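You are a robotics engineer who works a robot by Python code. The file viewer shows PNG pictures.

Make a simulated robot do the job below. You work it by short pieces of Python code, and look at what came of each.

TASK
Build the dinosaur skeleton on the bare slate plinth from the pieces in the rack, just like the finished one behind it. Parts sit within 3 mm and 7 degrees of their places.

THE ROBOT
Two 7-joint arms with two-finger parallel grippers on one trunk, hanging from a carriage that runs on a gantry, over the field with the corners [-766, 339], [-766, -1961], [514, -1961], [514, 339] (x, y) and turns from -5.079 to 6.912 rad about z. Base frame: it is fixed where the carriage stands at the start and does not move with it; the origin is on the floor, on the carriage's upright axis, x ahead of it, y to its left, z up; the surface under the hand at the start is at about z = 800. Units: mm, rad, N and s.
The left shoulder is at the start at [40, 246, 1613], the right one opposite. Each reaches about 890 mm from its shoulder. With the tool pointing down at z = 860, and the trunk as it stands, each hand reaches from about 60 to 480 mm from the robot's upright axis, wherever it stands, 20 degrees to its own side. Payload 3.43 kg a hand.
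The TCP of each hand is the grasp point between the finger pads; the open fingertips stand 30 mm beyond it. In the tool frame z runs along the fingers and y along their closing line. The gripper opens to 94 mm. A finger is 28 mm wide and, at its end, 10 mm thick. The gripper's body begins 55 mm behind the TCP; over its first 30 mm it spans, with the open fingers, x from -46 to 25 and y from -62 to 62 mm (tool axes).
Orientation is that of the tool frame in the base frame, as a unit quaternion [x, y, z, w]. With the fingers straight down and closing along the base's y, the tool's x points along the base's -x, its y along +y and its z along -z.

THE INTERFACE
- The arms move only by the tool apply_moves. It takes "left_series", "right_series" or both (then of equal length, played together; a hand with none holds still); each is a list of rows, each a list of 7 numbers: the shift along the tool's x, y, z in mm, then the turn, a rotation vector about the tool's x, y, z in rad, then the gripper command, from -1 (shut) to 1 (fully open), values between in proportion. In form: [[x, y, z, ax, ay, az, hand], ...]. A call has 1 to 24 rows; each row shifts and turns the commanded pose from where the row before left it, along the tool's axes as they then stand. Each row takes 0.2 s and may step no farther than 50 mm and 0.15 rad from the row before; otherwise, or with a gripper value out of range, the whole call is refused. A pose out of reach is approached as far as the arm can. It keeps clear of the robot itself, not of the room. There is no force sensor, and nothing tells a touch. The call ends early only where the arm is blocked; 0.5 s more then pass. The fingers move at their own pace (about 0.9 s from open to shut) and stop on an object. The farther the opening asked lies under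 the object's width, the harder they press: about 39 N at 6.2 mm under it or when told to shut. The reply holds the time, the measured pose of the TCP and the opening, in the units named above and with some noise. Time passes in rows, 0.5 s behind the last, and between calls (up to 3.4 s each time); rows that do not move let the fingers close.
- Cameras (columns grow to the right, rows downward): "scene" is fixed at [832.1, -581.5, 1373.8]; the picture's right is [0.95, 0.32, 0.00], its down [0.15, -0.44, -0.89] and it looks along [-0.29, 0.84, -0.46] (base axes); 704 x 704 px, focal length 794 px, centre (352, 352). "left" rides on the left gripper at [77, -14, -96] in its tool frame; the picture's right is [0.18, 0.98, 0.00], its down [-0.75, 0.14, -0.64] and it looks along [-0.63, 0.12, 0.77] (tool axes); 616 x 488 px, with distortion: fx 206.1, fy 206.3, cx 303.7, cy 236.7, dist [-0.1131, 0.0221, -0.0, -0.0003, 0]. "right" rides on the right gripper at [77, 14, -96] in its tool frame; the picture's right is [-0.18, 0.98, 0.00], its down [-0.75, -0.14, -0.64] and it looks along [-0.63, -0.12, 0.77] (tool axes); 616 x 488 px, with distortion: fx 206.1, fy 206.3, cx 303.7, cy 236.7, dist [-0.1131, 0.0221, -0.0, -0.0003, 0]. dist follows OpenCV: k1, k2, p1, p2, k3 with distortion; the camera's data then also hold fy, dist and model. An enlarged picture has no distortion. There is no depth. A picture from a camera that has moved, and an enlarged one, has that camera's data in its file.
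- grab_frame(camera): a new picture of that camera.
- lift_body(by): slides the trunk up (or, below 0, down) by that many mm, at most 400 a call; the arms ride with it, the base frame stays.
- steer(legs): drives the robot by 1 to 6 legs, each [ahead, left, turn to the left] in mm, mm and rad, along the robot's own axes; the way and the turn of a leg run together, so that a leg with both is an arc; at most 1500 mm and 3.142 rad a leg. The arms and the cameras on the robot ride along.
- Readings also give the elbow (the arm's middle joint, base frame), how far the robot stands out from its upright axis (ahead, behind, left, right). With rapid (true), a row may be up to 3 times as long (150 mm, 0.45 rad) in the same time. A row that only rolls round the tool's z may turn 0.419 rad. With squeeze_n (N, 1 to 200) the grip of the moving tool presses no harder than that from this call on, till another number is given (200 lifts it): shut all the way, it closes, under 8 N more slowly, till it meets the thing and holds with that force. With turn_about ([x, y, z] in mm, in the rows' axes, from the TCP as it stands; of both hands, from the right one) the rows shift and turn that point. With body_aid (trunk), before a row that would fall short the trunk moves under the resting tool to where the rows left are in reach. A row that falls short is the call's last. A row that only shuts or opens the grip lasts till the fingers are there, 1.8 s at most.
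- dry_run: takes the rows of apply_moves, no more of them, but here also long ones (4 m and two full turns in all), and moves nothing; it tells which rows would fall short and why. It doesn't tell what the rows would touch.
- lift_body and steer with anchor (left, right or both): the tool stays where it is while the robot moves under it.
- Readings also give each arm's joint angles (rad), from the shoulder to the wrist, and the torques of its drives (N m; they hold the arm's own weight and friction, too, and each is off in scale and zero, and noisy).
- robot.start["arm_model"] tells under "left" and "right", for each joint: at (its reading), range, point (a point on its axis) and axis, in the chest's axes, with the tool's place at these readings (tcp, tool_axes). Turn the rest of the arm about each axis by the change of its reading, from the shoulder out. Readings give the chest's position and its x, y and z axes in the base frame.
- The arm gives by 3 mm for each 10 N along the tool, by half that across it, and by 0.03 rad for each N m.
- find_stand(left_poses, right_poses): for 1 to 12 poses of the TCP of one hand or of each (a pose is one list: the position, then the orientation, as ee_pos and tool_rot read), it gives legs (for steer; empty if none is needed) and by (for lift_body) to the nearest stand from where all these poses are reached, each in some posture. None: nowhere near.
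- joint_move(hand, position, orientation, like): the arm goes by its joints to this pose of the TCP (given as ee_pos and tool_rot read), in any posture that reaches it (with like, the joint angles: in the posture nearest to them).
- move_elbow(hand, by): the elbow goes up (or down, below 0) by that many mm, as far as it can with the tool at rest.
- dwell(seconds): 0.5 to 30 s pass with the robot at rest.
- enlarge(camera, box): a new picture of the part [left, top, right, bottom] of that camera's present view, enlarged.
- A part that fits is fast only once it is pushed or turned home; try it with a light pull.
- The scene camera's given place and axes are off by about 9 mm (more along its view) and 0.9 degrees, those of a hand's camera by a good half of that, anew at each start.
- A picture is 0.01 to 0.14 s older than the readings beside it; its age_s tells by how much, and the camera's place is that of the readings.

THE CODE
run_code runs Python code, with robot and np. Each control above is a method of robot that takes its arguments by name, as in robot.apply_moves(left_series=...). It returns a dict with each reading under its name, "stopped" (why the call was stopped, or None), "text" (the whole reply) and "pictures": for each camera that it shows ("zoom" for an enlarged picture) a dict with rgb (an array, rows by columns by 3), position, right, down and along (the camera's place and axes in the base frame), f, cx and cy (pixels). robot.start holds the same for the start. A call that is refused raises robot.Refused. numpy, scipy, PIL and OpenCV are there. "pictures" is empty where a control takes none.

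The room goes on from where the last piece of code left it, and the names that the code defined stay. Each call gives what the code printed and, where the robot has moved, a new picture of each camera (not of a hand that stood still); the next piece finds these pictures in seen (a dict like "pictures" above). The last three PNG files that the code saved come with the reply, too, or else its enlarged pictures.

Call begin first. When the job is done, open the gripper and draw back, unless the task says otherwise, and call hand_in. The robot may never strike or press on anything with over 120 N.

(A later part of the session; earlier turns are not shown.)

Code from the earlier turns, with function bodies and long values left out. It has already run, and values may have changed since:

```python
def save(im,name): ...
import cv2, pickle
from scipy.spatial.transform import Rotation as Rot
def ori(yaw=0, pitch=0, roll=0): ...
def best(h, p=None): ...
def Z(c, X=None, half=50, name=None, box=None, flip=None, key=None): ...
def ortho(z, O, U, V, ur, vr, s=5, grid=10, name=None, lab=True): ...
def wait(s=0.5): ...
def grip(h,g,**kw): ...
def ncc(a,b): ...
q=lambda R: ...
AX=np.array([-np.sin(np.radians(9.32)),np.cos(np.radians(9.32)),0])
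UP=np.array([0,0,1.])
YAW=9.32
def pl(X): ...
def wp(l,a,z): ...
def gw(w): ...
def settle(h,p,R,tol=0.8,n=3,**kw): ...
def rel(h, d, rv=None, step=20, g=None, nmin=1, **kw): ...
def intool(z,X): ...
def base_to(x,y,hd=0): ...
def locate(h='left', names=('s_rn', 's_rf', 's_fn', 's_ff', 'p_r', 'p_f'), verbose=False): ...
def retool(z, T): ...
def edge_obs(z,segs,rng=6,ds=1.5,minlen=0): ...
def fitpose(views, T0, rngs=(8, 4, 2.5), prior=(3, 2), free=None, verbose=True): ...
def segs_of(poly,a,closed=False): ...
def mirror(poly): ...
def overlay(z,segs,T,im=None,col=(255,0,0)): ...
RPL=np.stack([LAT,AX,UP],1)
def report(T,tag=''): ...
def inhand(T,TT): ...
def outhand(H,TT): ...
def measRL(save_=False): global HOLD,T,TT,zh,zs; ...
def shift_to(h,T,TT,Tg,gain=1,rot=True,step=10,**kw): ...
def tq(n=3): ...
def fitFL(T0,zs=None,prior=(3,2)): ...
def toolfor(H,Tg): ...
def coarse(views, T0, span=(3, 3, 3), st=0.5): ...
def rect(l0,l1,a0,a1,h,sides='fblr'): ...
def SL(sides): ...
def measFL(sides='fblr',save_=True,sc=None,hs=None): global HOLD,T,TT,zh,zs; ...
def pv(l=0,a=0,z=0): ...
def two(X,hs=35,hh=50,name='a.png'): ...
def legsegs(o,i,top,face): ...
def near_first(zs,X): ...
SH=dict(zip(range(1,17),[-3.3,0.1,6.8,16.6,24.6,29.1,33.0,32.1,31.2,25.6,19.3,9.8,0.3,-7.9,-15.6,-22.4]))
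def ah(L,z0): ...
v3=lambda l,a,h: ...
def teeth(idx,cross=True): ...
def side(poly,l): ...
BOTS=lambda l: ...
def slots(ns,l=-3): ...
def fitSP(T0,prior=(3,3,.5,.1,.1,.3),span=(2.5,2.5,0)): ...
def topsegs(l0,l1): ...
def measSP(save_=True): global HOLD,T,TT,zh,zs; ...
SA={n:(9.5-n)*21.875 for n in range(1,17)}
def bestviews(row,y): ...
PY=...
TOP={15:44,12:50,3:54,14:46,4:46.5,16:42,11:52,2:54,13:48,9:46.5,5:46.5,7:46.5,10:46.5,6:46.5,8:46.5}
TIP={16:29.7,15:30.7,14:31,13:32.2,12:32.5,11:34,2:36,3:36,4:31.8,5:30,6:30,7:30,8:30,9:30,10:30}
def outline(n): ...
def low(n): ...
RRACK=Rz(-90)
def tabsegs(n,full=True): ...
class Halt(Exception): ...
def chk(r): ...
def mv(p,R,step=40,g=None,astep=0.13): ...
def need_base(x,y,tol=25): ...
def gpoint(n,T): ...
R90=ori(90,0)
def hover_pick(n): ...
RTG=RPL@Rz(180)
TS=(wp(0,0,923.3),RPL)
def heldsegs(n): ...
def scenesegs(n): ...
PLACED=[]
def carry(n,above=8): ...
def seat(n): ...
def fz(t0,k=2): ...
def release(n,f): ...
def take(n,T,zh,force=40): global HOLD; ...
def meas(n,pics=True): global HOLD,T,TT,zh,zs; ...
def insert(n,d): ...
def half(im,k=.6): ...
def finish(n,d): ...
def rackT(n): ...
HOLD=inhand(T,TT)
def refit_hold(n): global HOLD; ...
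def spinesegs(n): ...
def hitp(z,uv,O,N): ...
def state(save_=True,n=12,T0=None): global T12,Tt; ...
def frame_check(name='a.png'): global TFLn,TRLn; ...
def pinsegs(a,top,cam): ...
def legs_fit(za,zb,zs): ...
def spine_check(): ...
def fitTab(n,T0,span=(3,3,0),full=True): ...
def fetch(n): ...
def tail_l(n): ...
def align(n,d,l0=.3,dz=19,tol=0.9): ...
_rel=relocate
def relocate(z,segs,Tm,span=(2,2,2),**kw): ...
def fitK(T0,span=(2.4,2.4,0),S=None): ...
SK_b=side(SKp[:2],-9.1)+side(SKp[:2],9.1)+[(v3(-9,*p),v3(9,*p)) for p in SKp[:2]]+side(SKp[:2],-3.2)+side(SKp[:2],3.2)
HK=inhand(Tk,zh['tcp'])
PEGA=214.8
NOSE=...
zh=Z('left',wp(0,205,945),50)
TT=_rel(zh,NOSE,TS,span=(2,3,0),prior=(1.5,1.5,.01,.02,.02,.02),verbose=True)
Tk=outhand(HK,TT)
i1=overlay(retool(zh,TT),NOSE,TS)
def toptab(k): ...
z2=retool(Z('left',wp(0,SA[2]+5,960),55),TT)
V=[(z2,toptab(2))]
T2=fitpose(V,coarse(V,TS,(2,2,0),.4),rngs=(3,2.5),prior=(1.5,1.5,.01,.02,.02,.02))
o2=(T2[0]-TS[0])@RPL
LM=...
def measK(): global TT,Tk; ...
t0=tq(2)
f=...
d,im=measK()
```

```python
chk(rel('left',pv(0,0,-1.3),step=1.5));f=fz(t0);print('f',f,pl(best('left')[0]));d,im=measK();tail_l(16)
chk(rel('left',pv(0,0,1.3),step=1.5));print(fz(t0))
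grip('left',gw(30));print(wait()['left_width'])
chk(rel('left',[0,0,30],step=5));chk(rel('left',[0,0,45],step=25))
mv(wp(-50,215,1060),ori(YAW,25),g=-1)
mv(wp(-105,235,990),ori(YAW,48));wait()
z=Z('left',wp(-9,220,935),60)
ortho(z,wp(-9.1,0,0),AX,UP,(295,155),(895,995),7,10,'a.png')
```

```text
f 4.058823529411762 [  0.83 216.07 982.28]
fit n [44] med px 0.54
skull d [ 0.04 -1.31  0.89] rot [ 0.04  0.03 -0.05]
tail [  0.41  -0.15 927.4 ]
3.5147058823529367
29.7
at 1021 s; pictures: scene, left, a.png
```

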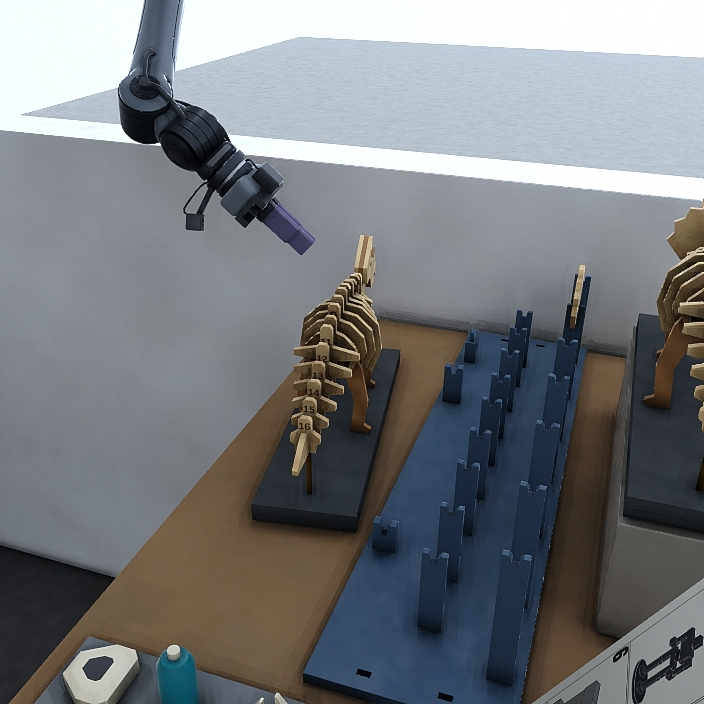

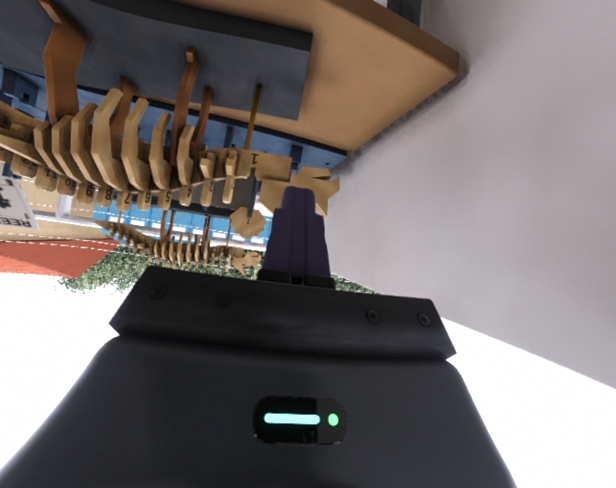

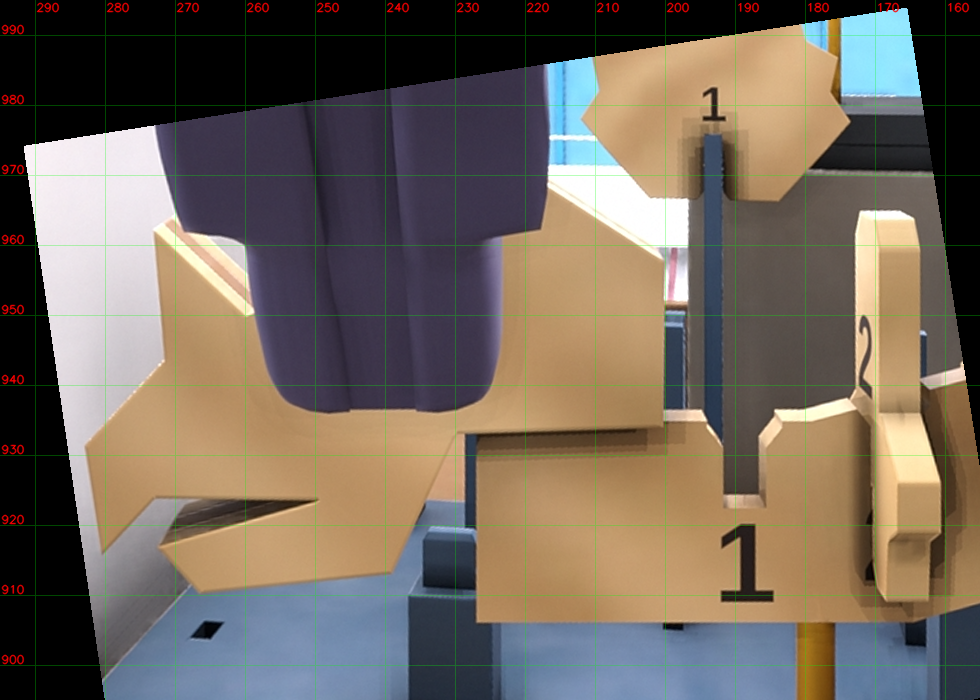

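```python
tail_l(16)
FR=[(5.5,0),(22,0),(45.3,27.4),(39.3,36.8),(41.5,48.8),(31,54.2),(27.8,66),(15.7,66.2),(7.7,74.6)]
TOP[1]=74.6;TIP[1]=58;PY[1]=398.1
_outline,_tabsegs,_heldsegs,_scenesegs=outline,tabsegs,heldsegs,scenesegs
def outline(n): return FR if n==1 else _outline(n)
def both(pr): return segs_of(pr,-3)+segs_of(pr,3)+[(v3(l,-3,h),v3(l,3,h)) for l,h in pr]
def tabsegs(n,full=True): return both([(-7.7,74.6)]+FR[::-1][:5]) if n==1 else _tabsegs(n,full)
def heldsegs(n): return both(FR[::-1][1:5]) if n==1 else _heldsegs(n)
def scenesegs(n): return segs_of(FR[1:8],3)+segs_of(mirror(FR[2:8]),3) if n==1 else _scenesegs(n)
mv(wp(-80,225,1090),ori(YAW,20))
mv([640,400,1110],ori(60,0))
n=1;T0=rackT(1);G=gpoint(1,T0)
need_base(320,90)
mv([G[0],G[1],1110],R90,g=gw(20));mv(G+[0,0,28],R90);wait()
T,zh,S=fitTab(1,T0);print(T[0]-T0[0]);save(overlay(zh,S,T),'b.png')
```

```text
tail [ -0.34  -0.03 922.2 ]
base [319.4, 91.1, 1585.4] [322.7, 86.2, -0.007]
[-0.09 -0.7   0.  ]
at 1029 s; pictures: scene, right, left, b.png
```

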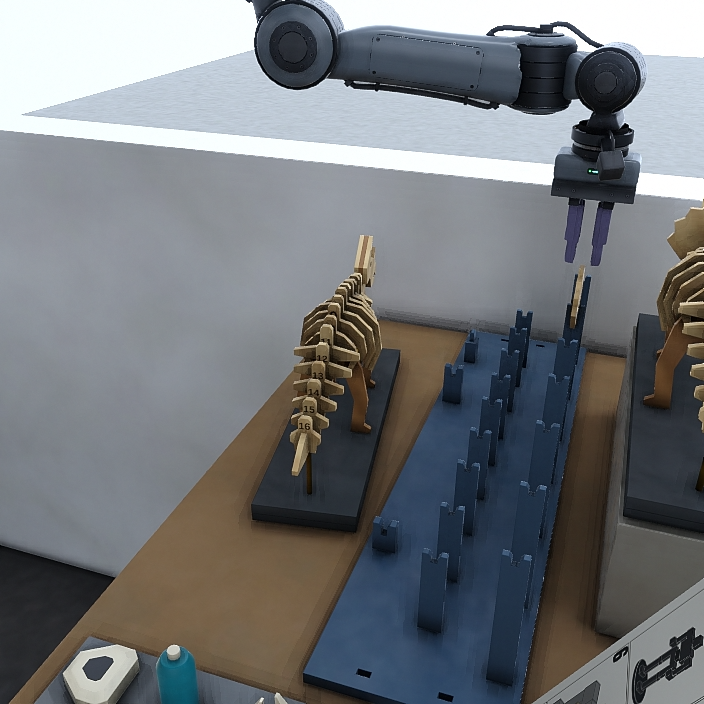

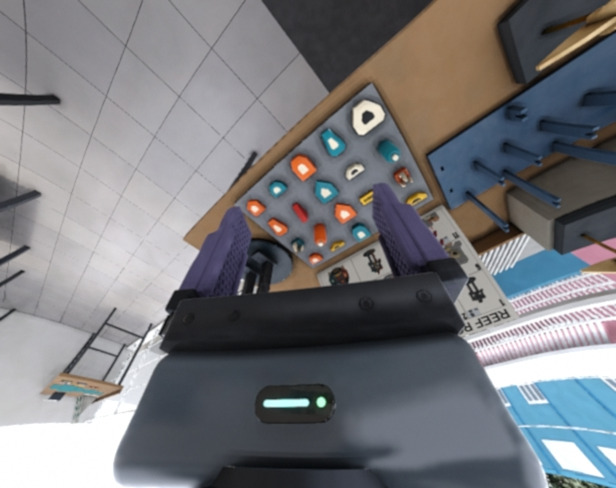

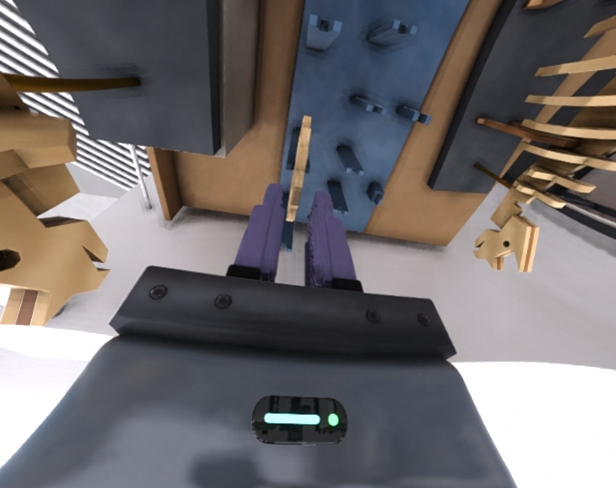

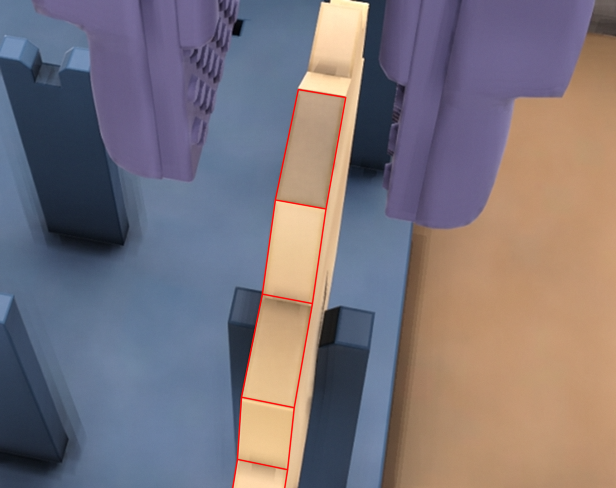

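```python
def refit_hold(n):
    global HOLD
    H=(HOLD[0]*[1,0,1],R90.T@RRACK);B=best('left');T=outhand(H,B);zh=Z('left',T[0]+T[1]@[25,0,50],60);T=outhand(H,zh['tcp']);V=[(zh,heldsegs(n))]
    T=fitpose(V,coarse(V,T,(0,.8,0),0.4),rngs=(3.5,2.5),prior=(.4,.4,.02,.03,.03,.03),verbose=False);HOLD=inhand(T,zh['tcp']);print('hold',HOLD[0]);return overlay(zh,heldsegs(n),T)
def meas1():
    global TT,T
    n=1;zh=Z('left',wp(-15,SA[n],940),85);S=spinesegs(n)
    B=zh['tcp'];TT=relocate(zh,S,TS,span=(0,2,2),prior=(.3,1,.3,.05,.05,.05));zh=retool(zh,TT)
    T=outhand(HOLD,TT);zs=Z('scene',T[0]+[0,0,30],50)
    V=[(zs,scenesegs(n)),(zh,heldsegs(n))]
    T=fitpose(V,coarse(V[:1],T,(2,0,2),.4),rngs=(4,2.5),prior=(2,.3,2,.03,1,.03),verbose=False)
    p=pl(T[0]);e=np.degrees(Rot.from_matrix(T[1]@RTG.T).as_rotvec())@RPL
    print(n,'dl %.2f da %.2f dz %.2f'%(p[0],p[1]-SA[n],p[2]-seat(n)),'rot',e,'corr',(TT[0]-B[0])@RPL,'hold',inhand(T,TT)[0])
    im=np.hstack([overlay(zh,S,TS,overlay(zh,heldsegs(n),T),(0,255,0)),cv2.resize(overlay(zs,scenesegs(n),T),(488,488),interpolation=cv2.INTER_AREA)])
    return np.array([p[0],p[1]-SA[n],p[2]-seat(n)]),e,im
save(take(1,T,zh),'b.png')
carry(1);d,e,im=meas1();save(im,'a.png')
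```

```text
1 grip pt in tool [ 0.23 -0.64 -0.88] width 5.3
hold [ 0.12 -0.05 87.12]
base [233.7, 140.3, 1586.7] [235.0, 141.4, -0.001]
elbow [154.7, 376.9, 1265.7] [-0.454, -0.038, 0.143, 1.977, -0.529, -1.515, 0.552]
1 dl -1.77 da -0.13 dz 36.87 rot [0.15 0.26 0.29] corr [-0.24 -0.87 -0.96] hold [ 0.46 -0.1  85.6 ]
at 1045 s; pictures: scene, right, left, b.png, a.png
```

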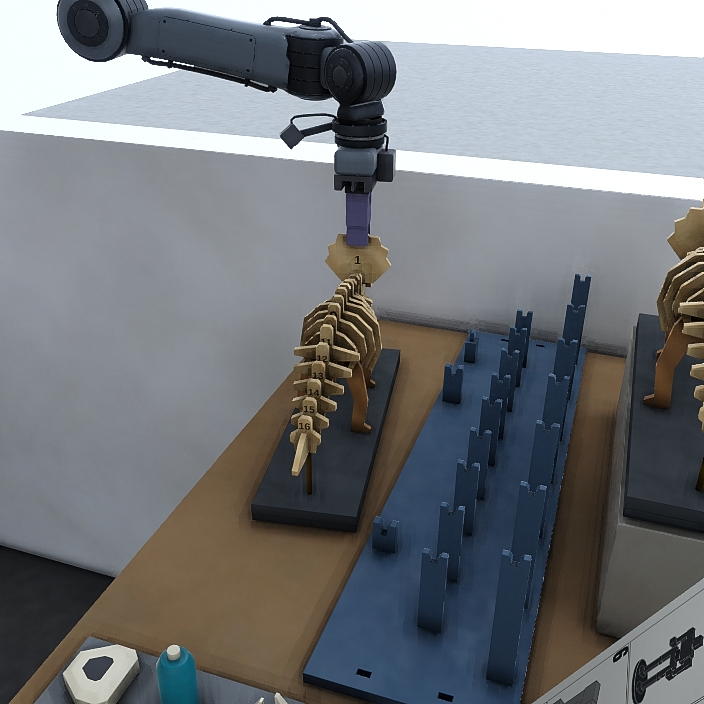

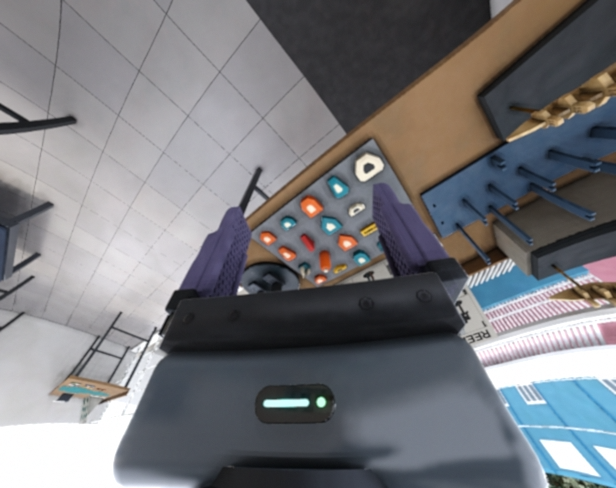

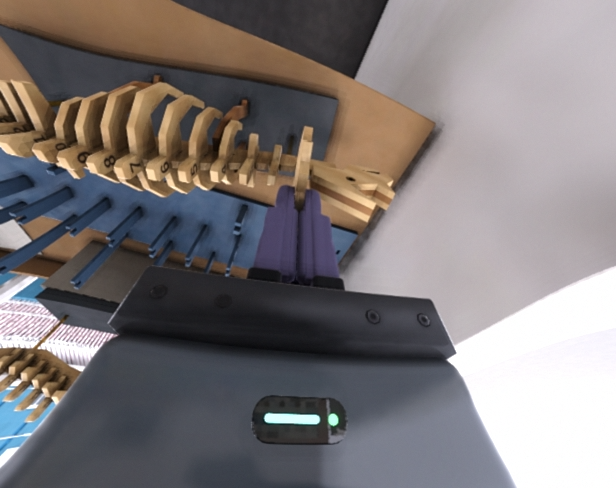

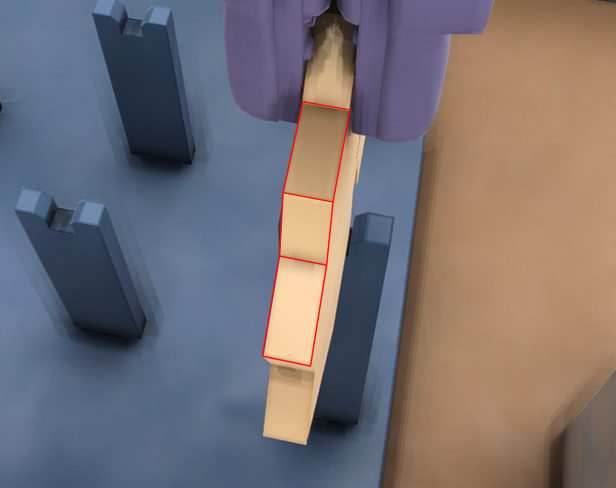

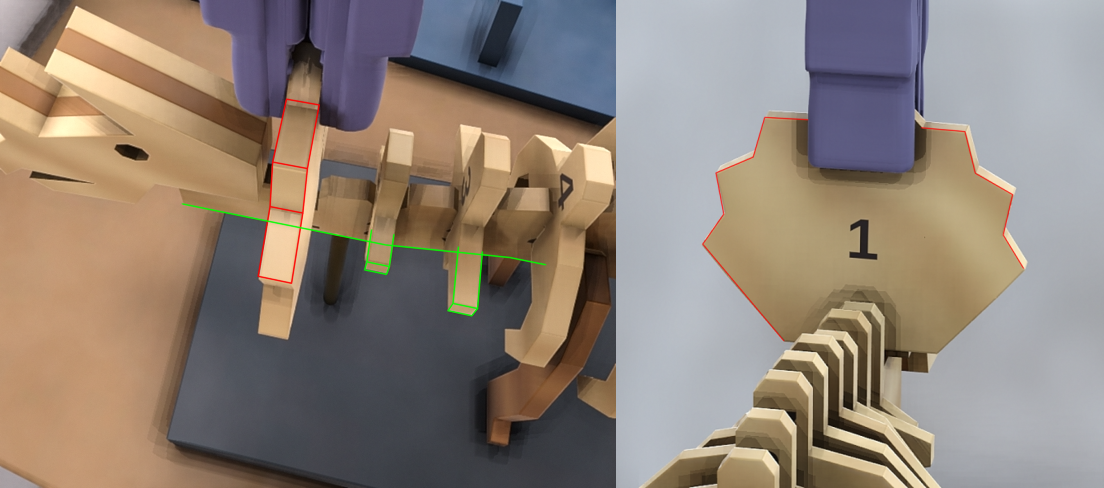

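```python
zs=Z('scene',wp(0,SA[2],960),30);t=SH[2]-14+54;S2=segs_of([(-4,t),(4,t),(7,t-3.7),(7,t-20)],SA[2]-3)
A=fitpose([(zs,S2)],coarse([(zs,S2)],TS,(2,0,2),.3),rngs=(4,2.5),prior=(2,.01,2,.01,.01,.01));print('tab 2',pl(A[0]));l0=float(np.clip(pl(A[0])[0],-.5,1))
_meas=meas
def meas(n): return meas1() if n==1 else _meas(n)
d,im=align(1,d,l0)
t0=tq(2)
chk(rel('left',pv(-.7*d[0],-.7*d[1],8-d[2]),step=2));f=fz(t0);print('f',f)
if f<3:
    chk(rel('left',pv(0,0,-7),step=2));f=fz(t0);k=0
    while f<4 and k<4:
        chk(rel('left',pv(0,0,-1.5),step=2));f=fz(t0);k+=1;print('f',f)
d,e,im=meas1();save(im,'a.png');tail_l(16)
```

```text
fit n [18] med px 0.15
tab 2 [  0.48  -0.01 922.72]
1 dl 1.44 da 0.22 dz 17.76 rot [ 0.03 -0.22  0.34] corr [-0.84 -0.85 -0.36] hold [-0.12 -0.09 86.65]
1 dl -0.28 da -0.21 dz 19.96 rot [0.01 0.65 0.08] corr [-0.31 -1.31 -1.93] hold [ 1.23 -0.2  84.56]
f -0.3529411764705859
f 1.2058823529411768
f 4.250000000000001
1 dl 0.91 da 0.35 dz 0.42 rot [0.14 1.03 0.52] corr [-2.13 -1.06  0.84] hold [-0.5   0.08 87.15]
tail [ -1.66  -0.06 923.13]
at 1059 s; pictures: scene, left, a.png
```

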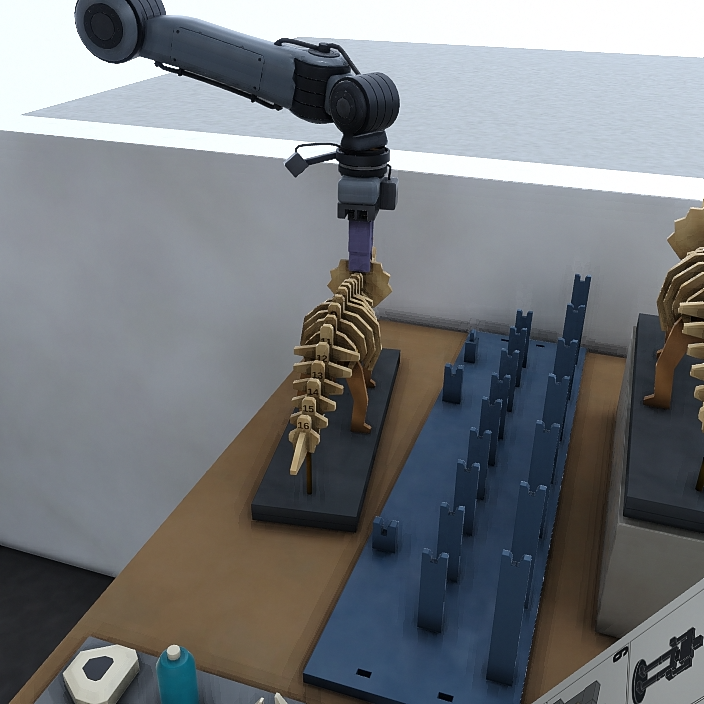

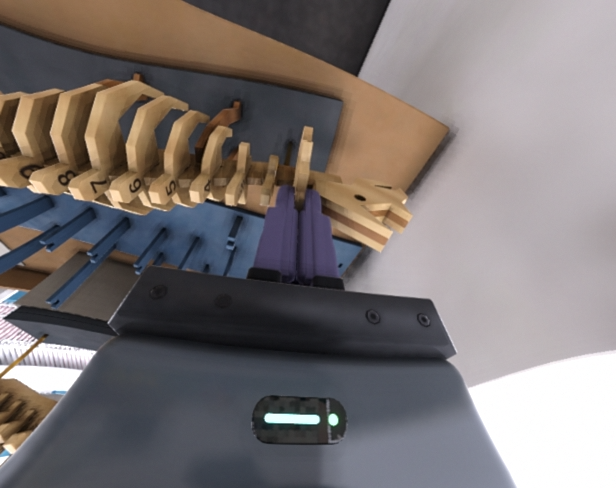

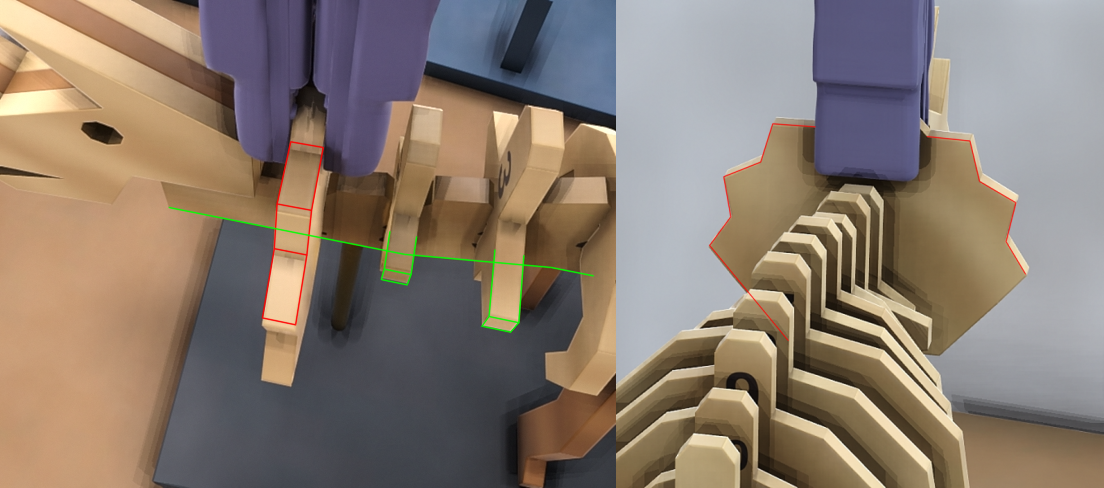

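```python
import inspect
print(fz(t0))
chk(rel('left',pv(-0.7,0,0.6),step=2));wait()
print('f',fz(t0))
d,e,im=meas1();tail_l(16);save(im,'a.png')
```

```text
4.500000000000003
f 4.6764705882352935
1 dl 0.83 da 0.12 dz 0.38 rot [0.12 0.83 0.46] corr [-1.93 -0.81  0.59] hold [-0.37  0.05 86.92]
tail [ -1.1    0.02 922.36]
at 1062 s; pictures: scene, a.png
```

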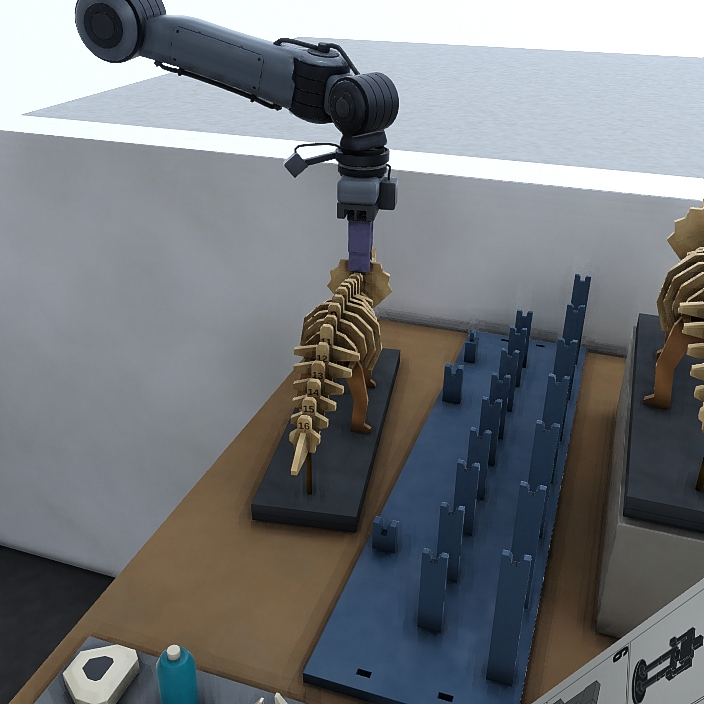

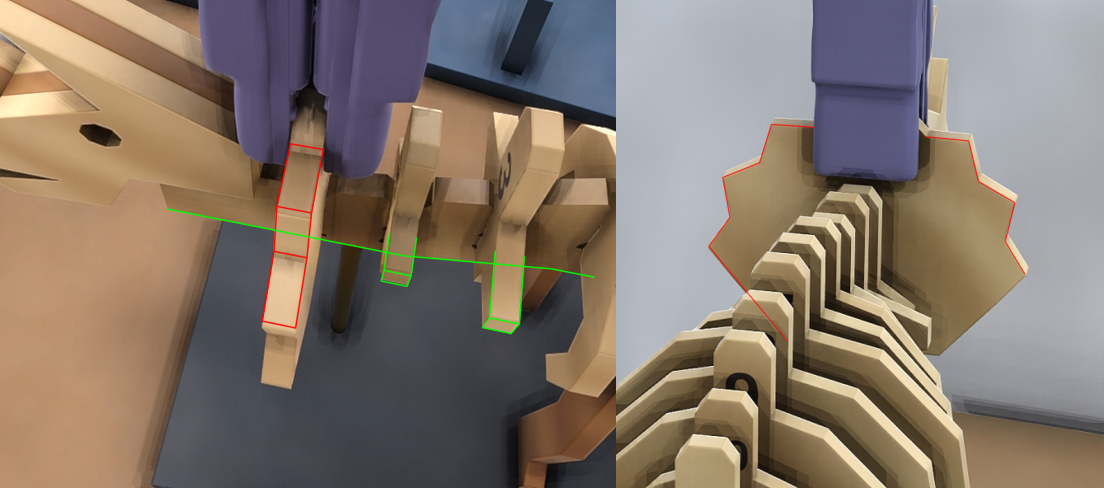

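```python
chk(rel('left',pv(-0.6,0,0.4),step=2));wait()
print('f',fz(t0))
d,e,im=meas1();tail_l(16);save(im,'a.png')
```

```text
f 2.98529411764706
1 dl 0.41 da -0.08 dz 0.41 rot [-0.01  0.69  0.32] corr [-1.33 -1.31  0.3 ] hold [-0.11  0.   86.65]
tail [ -0.11   0.02 922.34]
at 1064 s; pictures: scene, a.png
```

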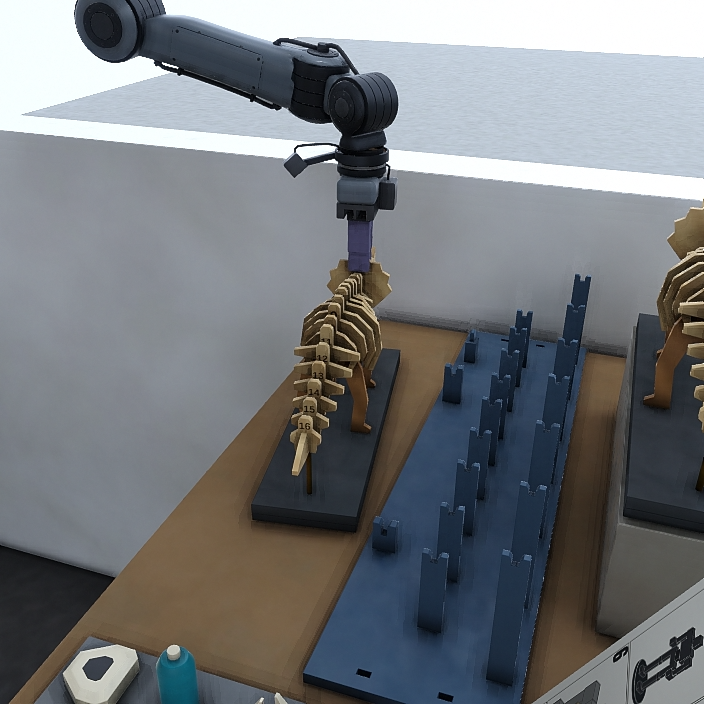

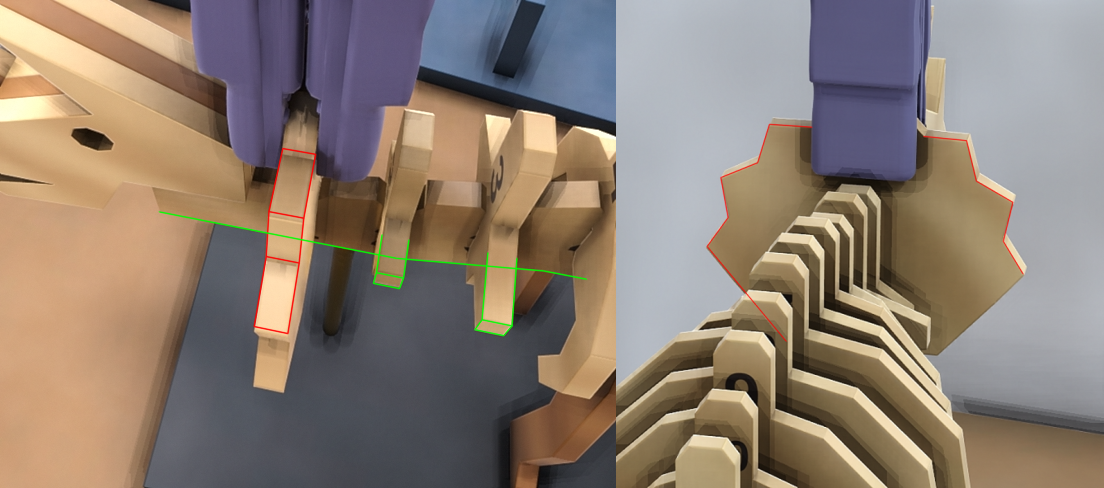

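```python
chk(rel('left',pv(0,0,0.5),step=2));wait()
w=grip('left',gw(11.5));w=wait()['left_width'];print(w)
if w<9.5: w=wait(1)['left_width'];print(w)
zz=Z('left',wp(-15,SA[1],940),85);tail_l(16)
save(zz['rgb'],'a.png')
```

```text
11.1
tail [  1.08  -0.01 923.24]
at 1067 s; pictures: scene, left, a.png
```

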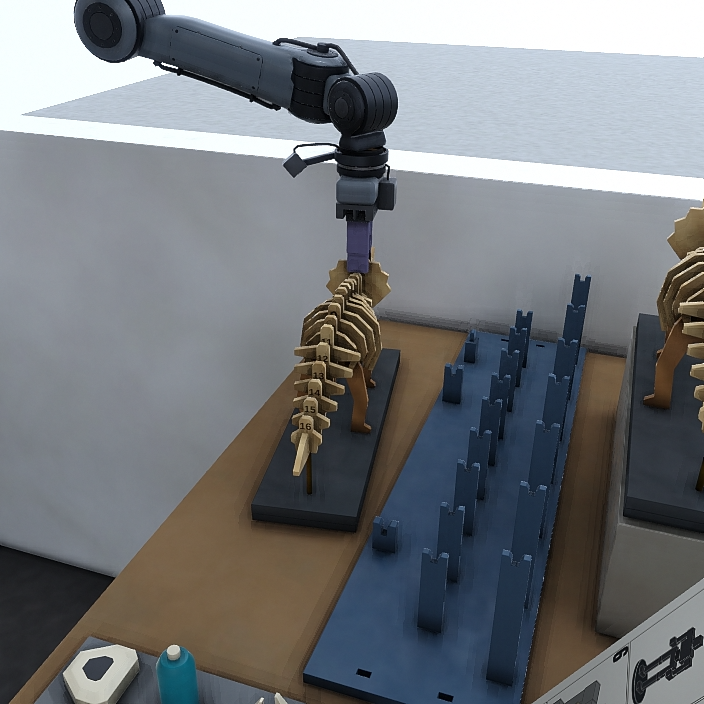

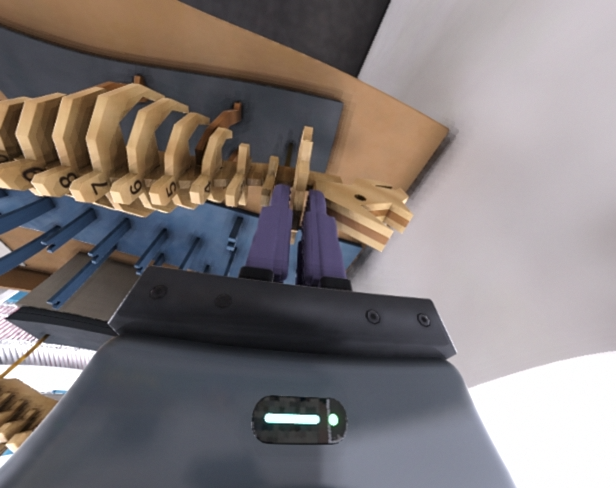

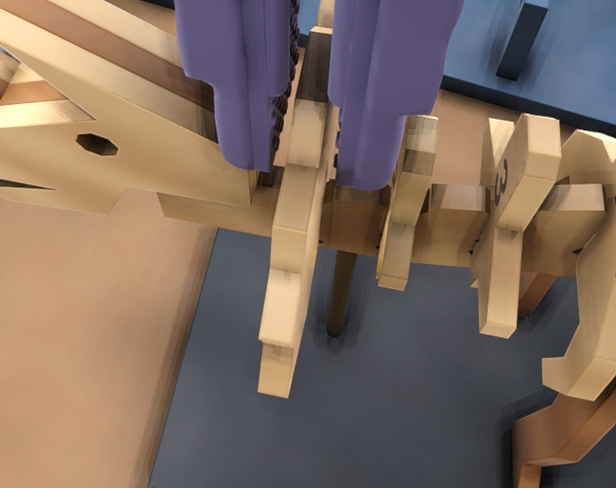

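```python
chk(rel('left',[0,0,25],step=5));chk(rel('left',[0,0,25],step=12));chk(rel('left',[0,0,50],step=25));wait();PLACED.append(1)
tail_l(16)
zs=Z('scene',wp(0,30,900),130);save(zs['rgb'],'a.png')
zs=Z('scene',wp(0,190,950),55);save(zs['rgb'],'b.png')
```

```text
tail [  1.09  -0.01 923.26]
at 1070 s; pictures: scene, left, a.png, b.png
```

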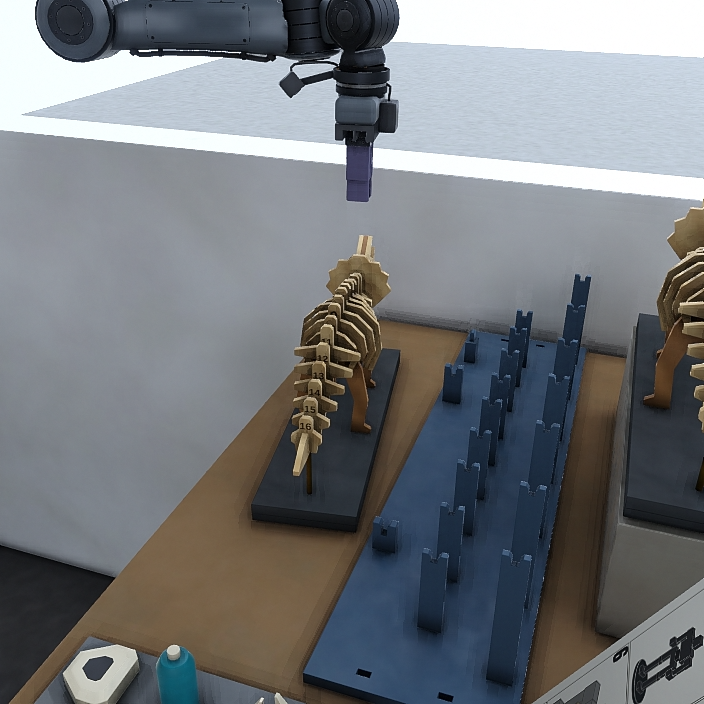

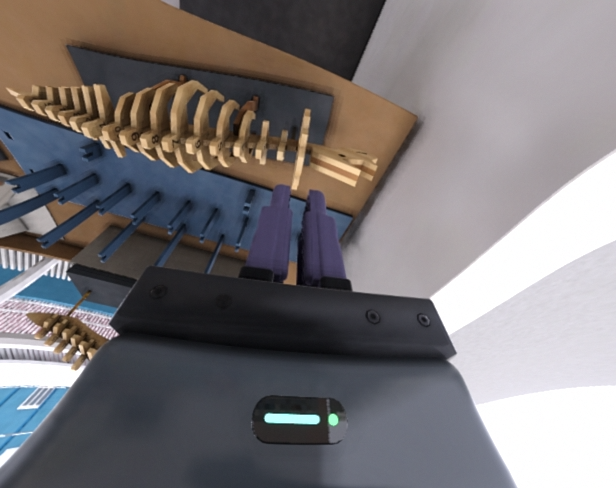

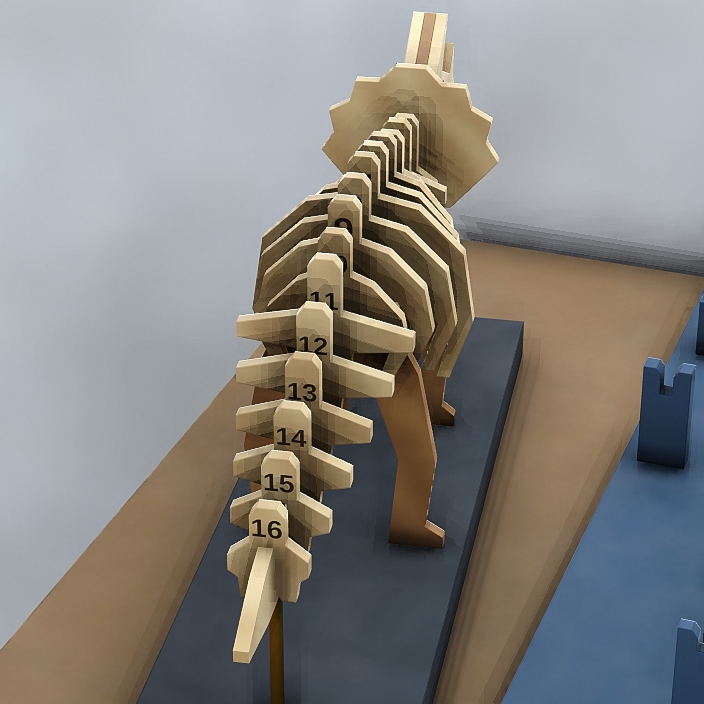

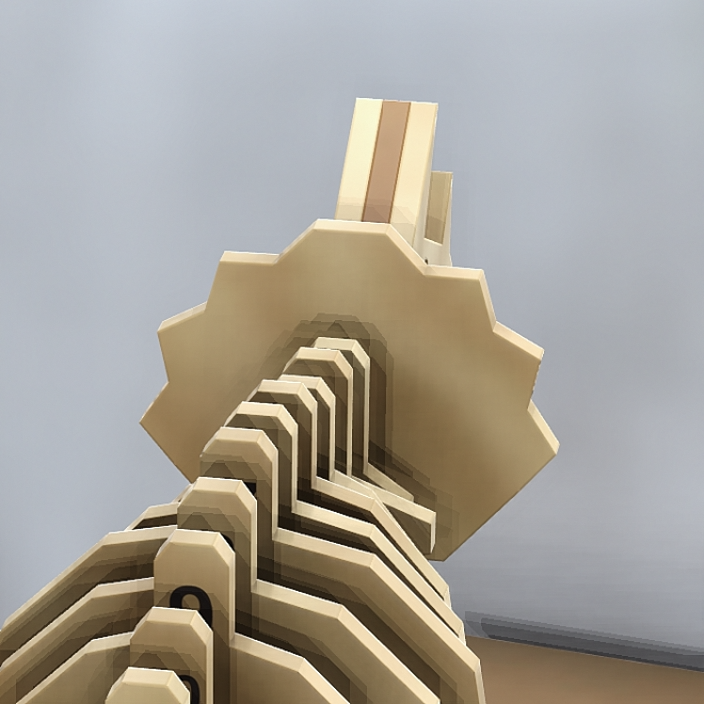

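```python
P,R=best('left');print(P,pl(P))
mv(wp(-90,170,1090),R);wait()
mv(wp(-90,150,1080),ori(YAW,40));wait()
z=Z('left',wp(0,200,930),110);save(z['rgb'],'a.png')
```

```text
[ 505.77  389.69 1092.26] [  -0.23  185.64 1092.26]
at 1075 s; pictures: scene, left, a.png
```

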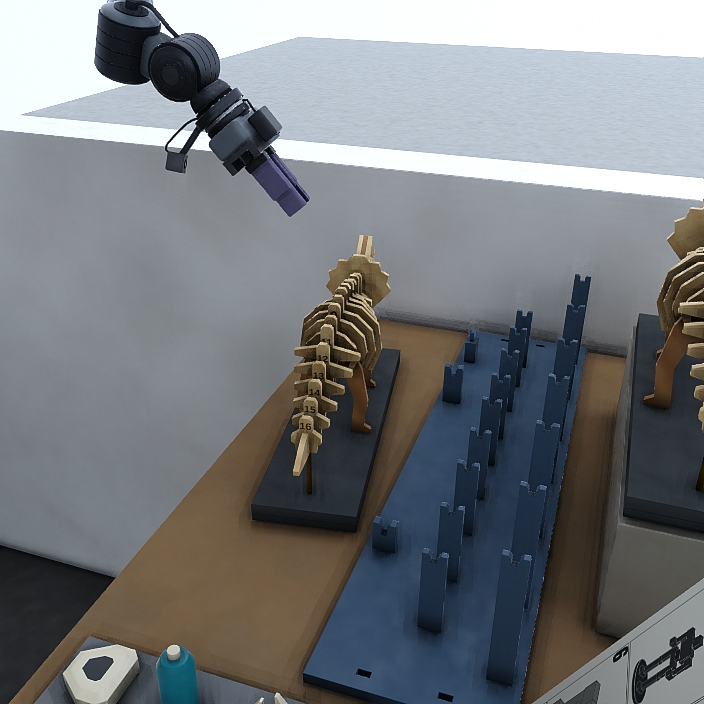

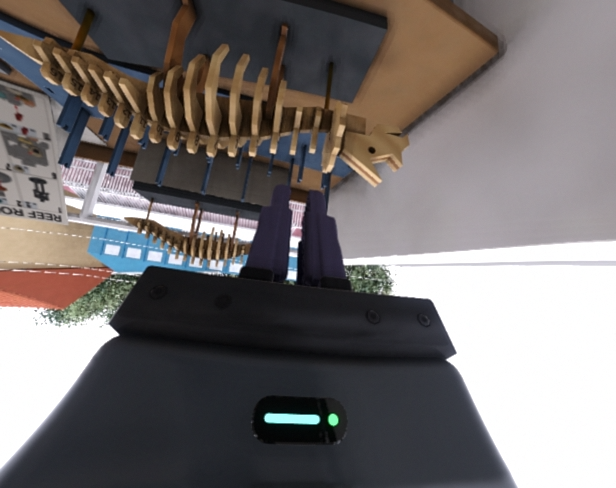

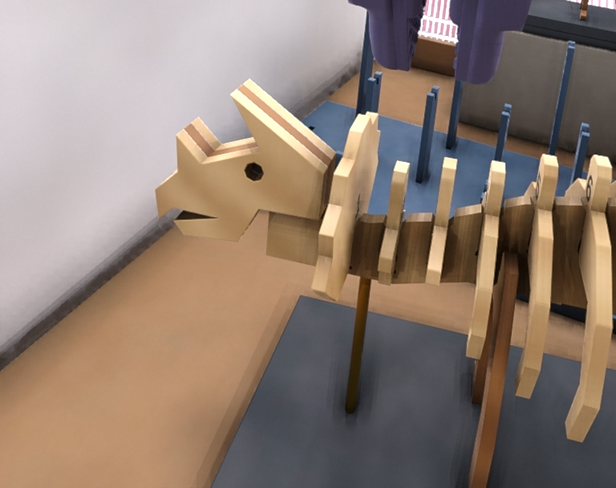

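```python
mv(wp(-100,70,1060),ori(YAW,40));wait()
za,zb,zs=frame_check()
im=legs_fit(za,zb,zs);save(im,'b.png')
im=spine_check();save(im,'c.png')
```

```text
base [236.0, 4.1, 1587.4] [236.1, 2.2, -0.007]
fit n [146, 82] med px 0.22
rear l,a,z [ -0.07   0.49 821.94] rot(l,a,z) deg [ 0.21  0.3  -0.25]
 top [  0.46   0.12 922.94]
fit n [141] med px 0.21
front l,a,z [  0.97 109.16 822.3 ] rot(l,a,z) deg [-0.07  0.01 -0.  ]
 top [  0.99 109.27 923.3 ]
pin seen at -1.1818360538401533 spine [ -0.11  -0.16 923.91] spine-pin da 1.0232056851077254
pin seen at 1.1874384131168665 spine [ -0.04   0.75 923.14] spine-pin da -0.435436717553201
at 1085 s; pictures: scene, right, left, a.png, b.png, c.png
```

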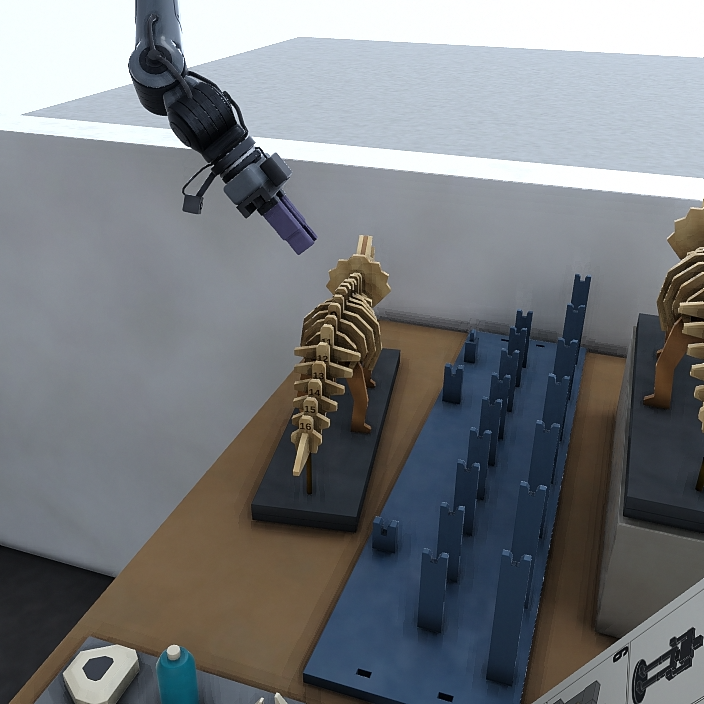

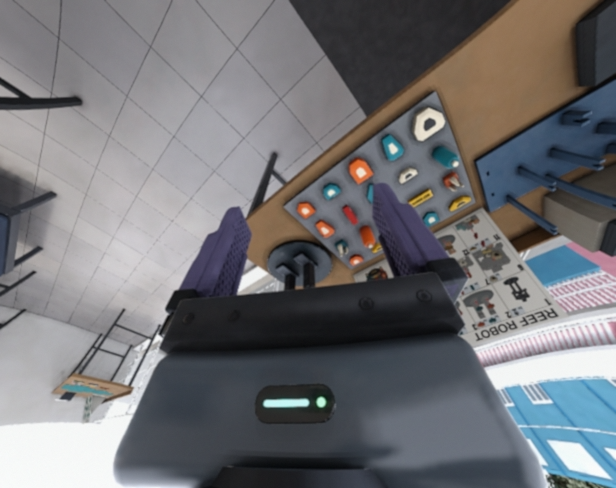

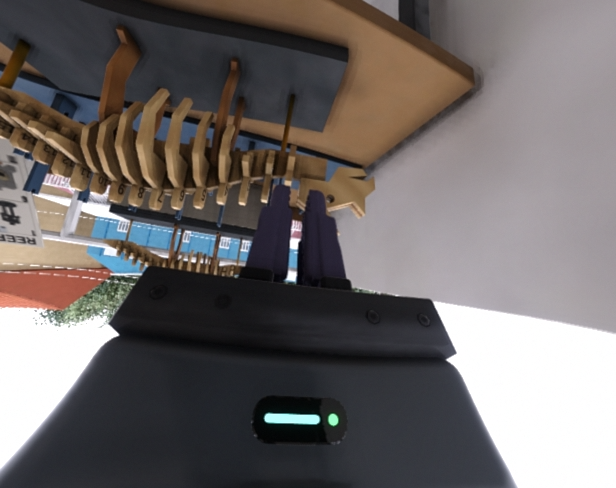

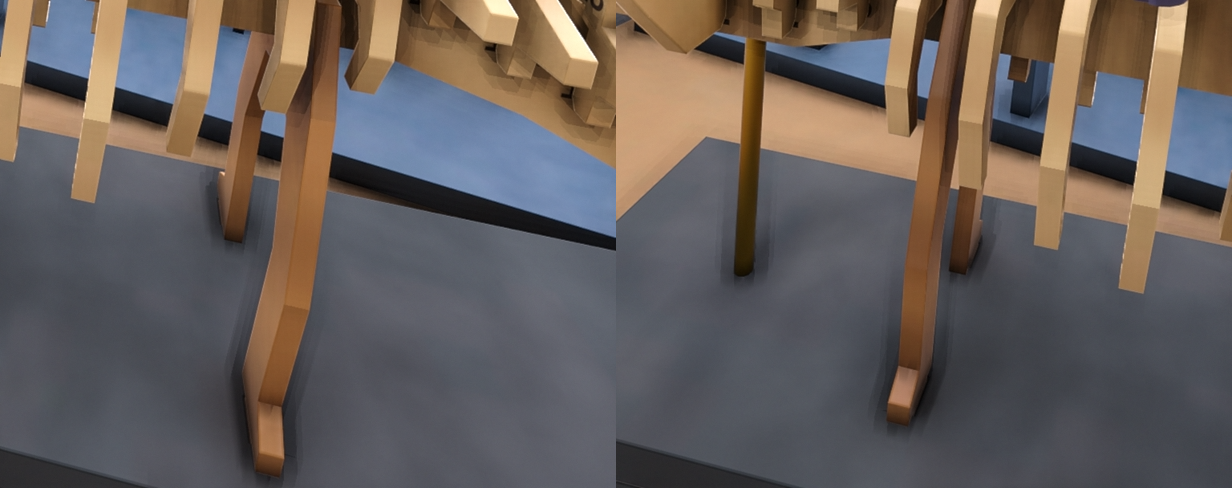

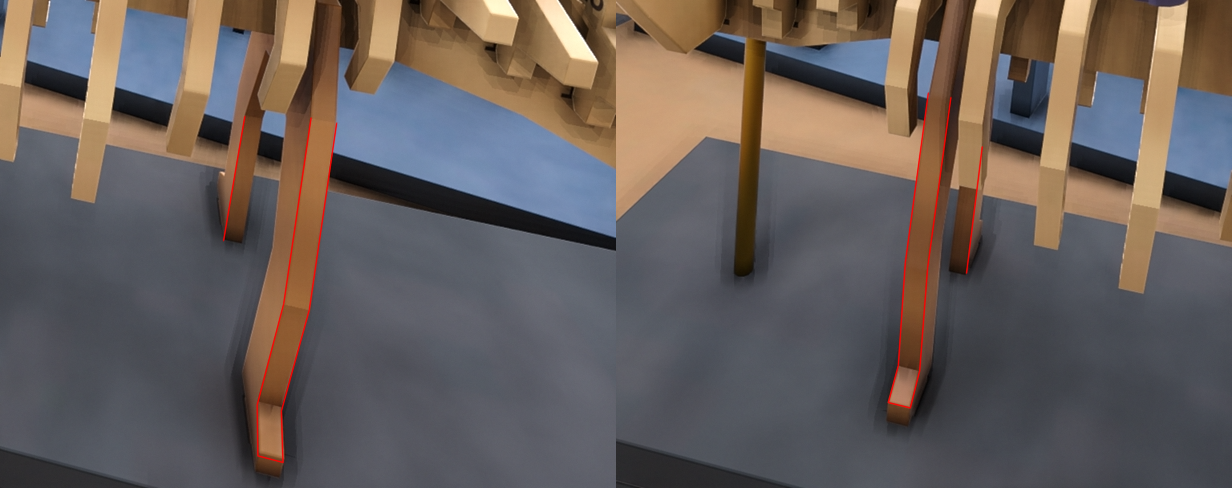

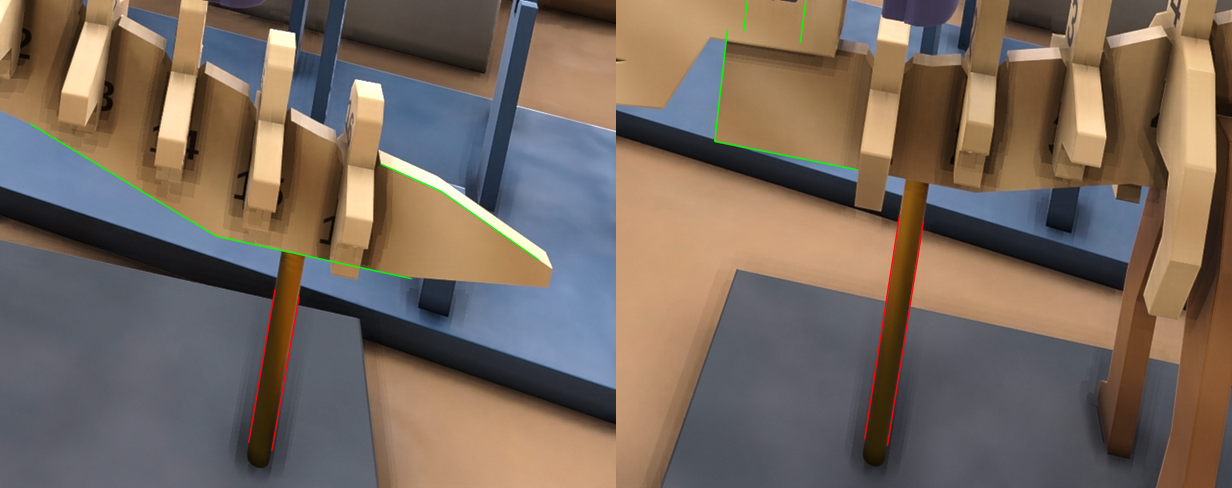

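```python
print(TOP,TIP)
mv(wp(-90,190,1075),ori(YAW,25));wait()
FV={}
for a0 in (190,120,50,-20,-90):
    mv(wp(-50,a0,1070),ori(YAW,15));wait()
    FV[a0]=Z('left',wp(0,a0-14,945 if a0>0 else 925),85)
save(np.vstack([np.hstack([FV[190]['rgb'],FV[120]['rgb']]),np.hstack([FV[50]['rgb'],FV[-20]['rgb']])]),'a.png');save(FV[-90]['rgb'],'b.png')
```

```text
{15: 44, 12: 50, 3: 54, 14: 46, 4: 46.5, 16: 42, 11: 52, 2: 54, 13: 48, 9: 46.5, 5: 46.5, 7: 46.5, 10: 46.5, 6: 46.5, 8: 46.5, 1: 74.6} {16: 32, 15: 33, 14: 33, 13: 35, 12: 37, 11: 34.5, 2: 36, 3: 36, 4: 34.3, 5: 31, 6: 31, 7: 31, 8: 31, 9: 31, 10: 32, 1: 58}
at 1094 s; pictures: scene, left, a.png, b.png
```

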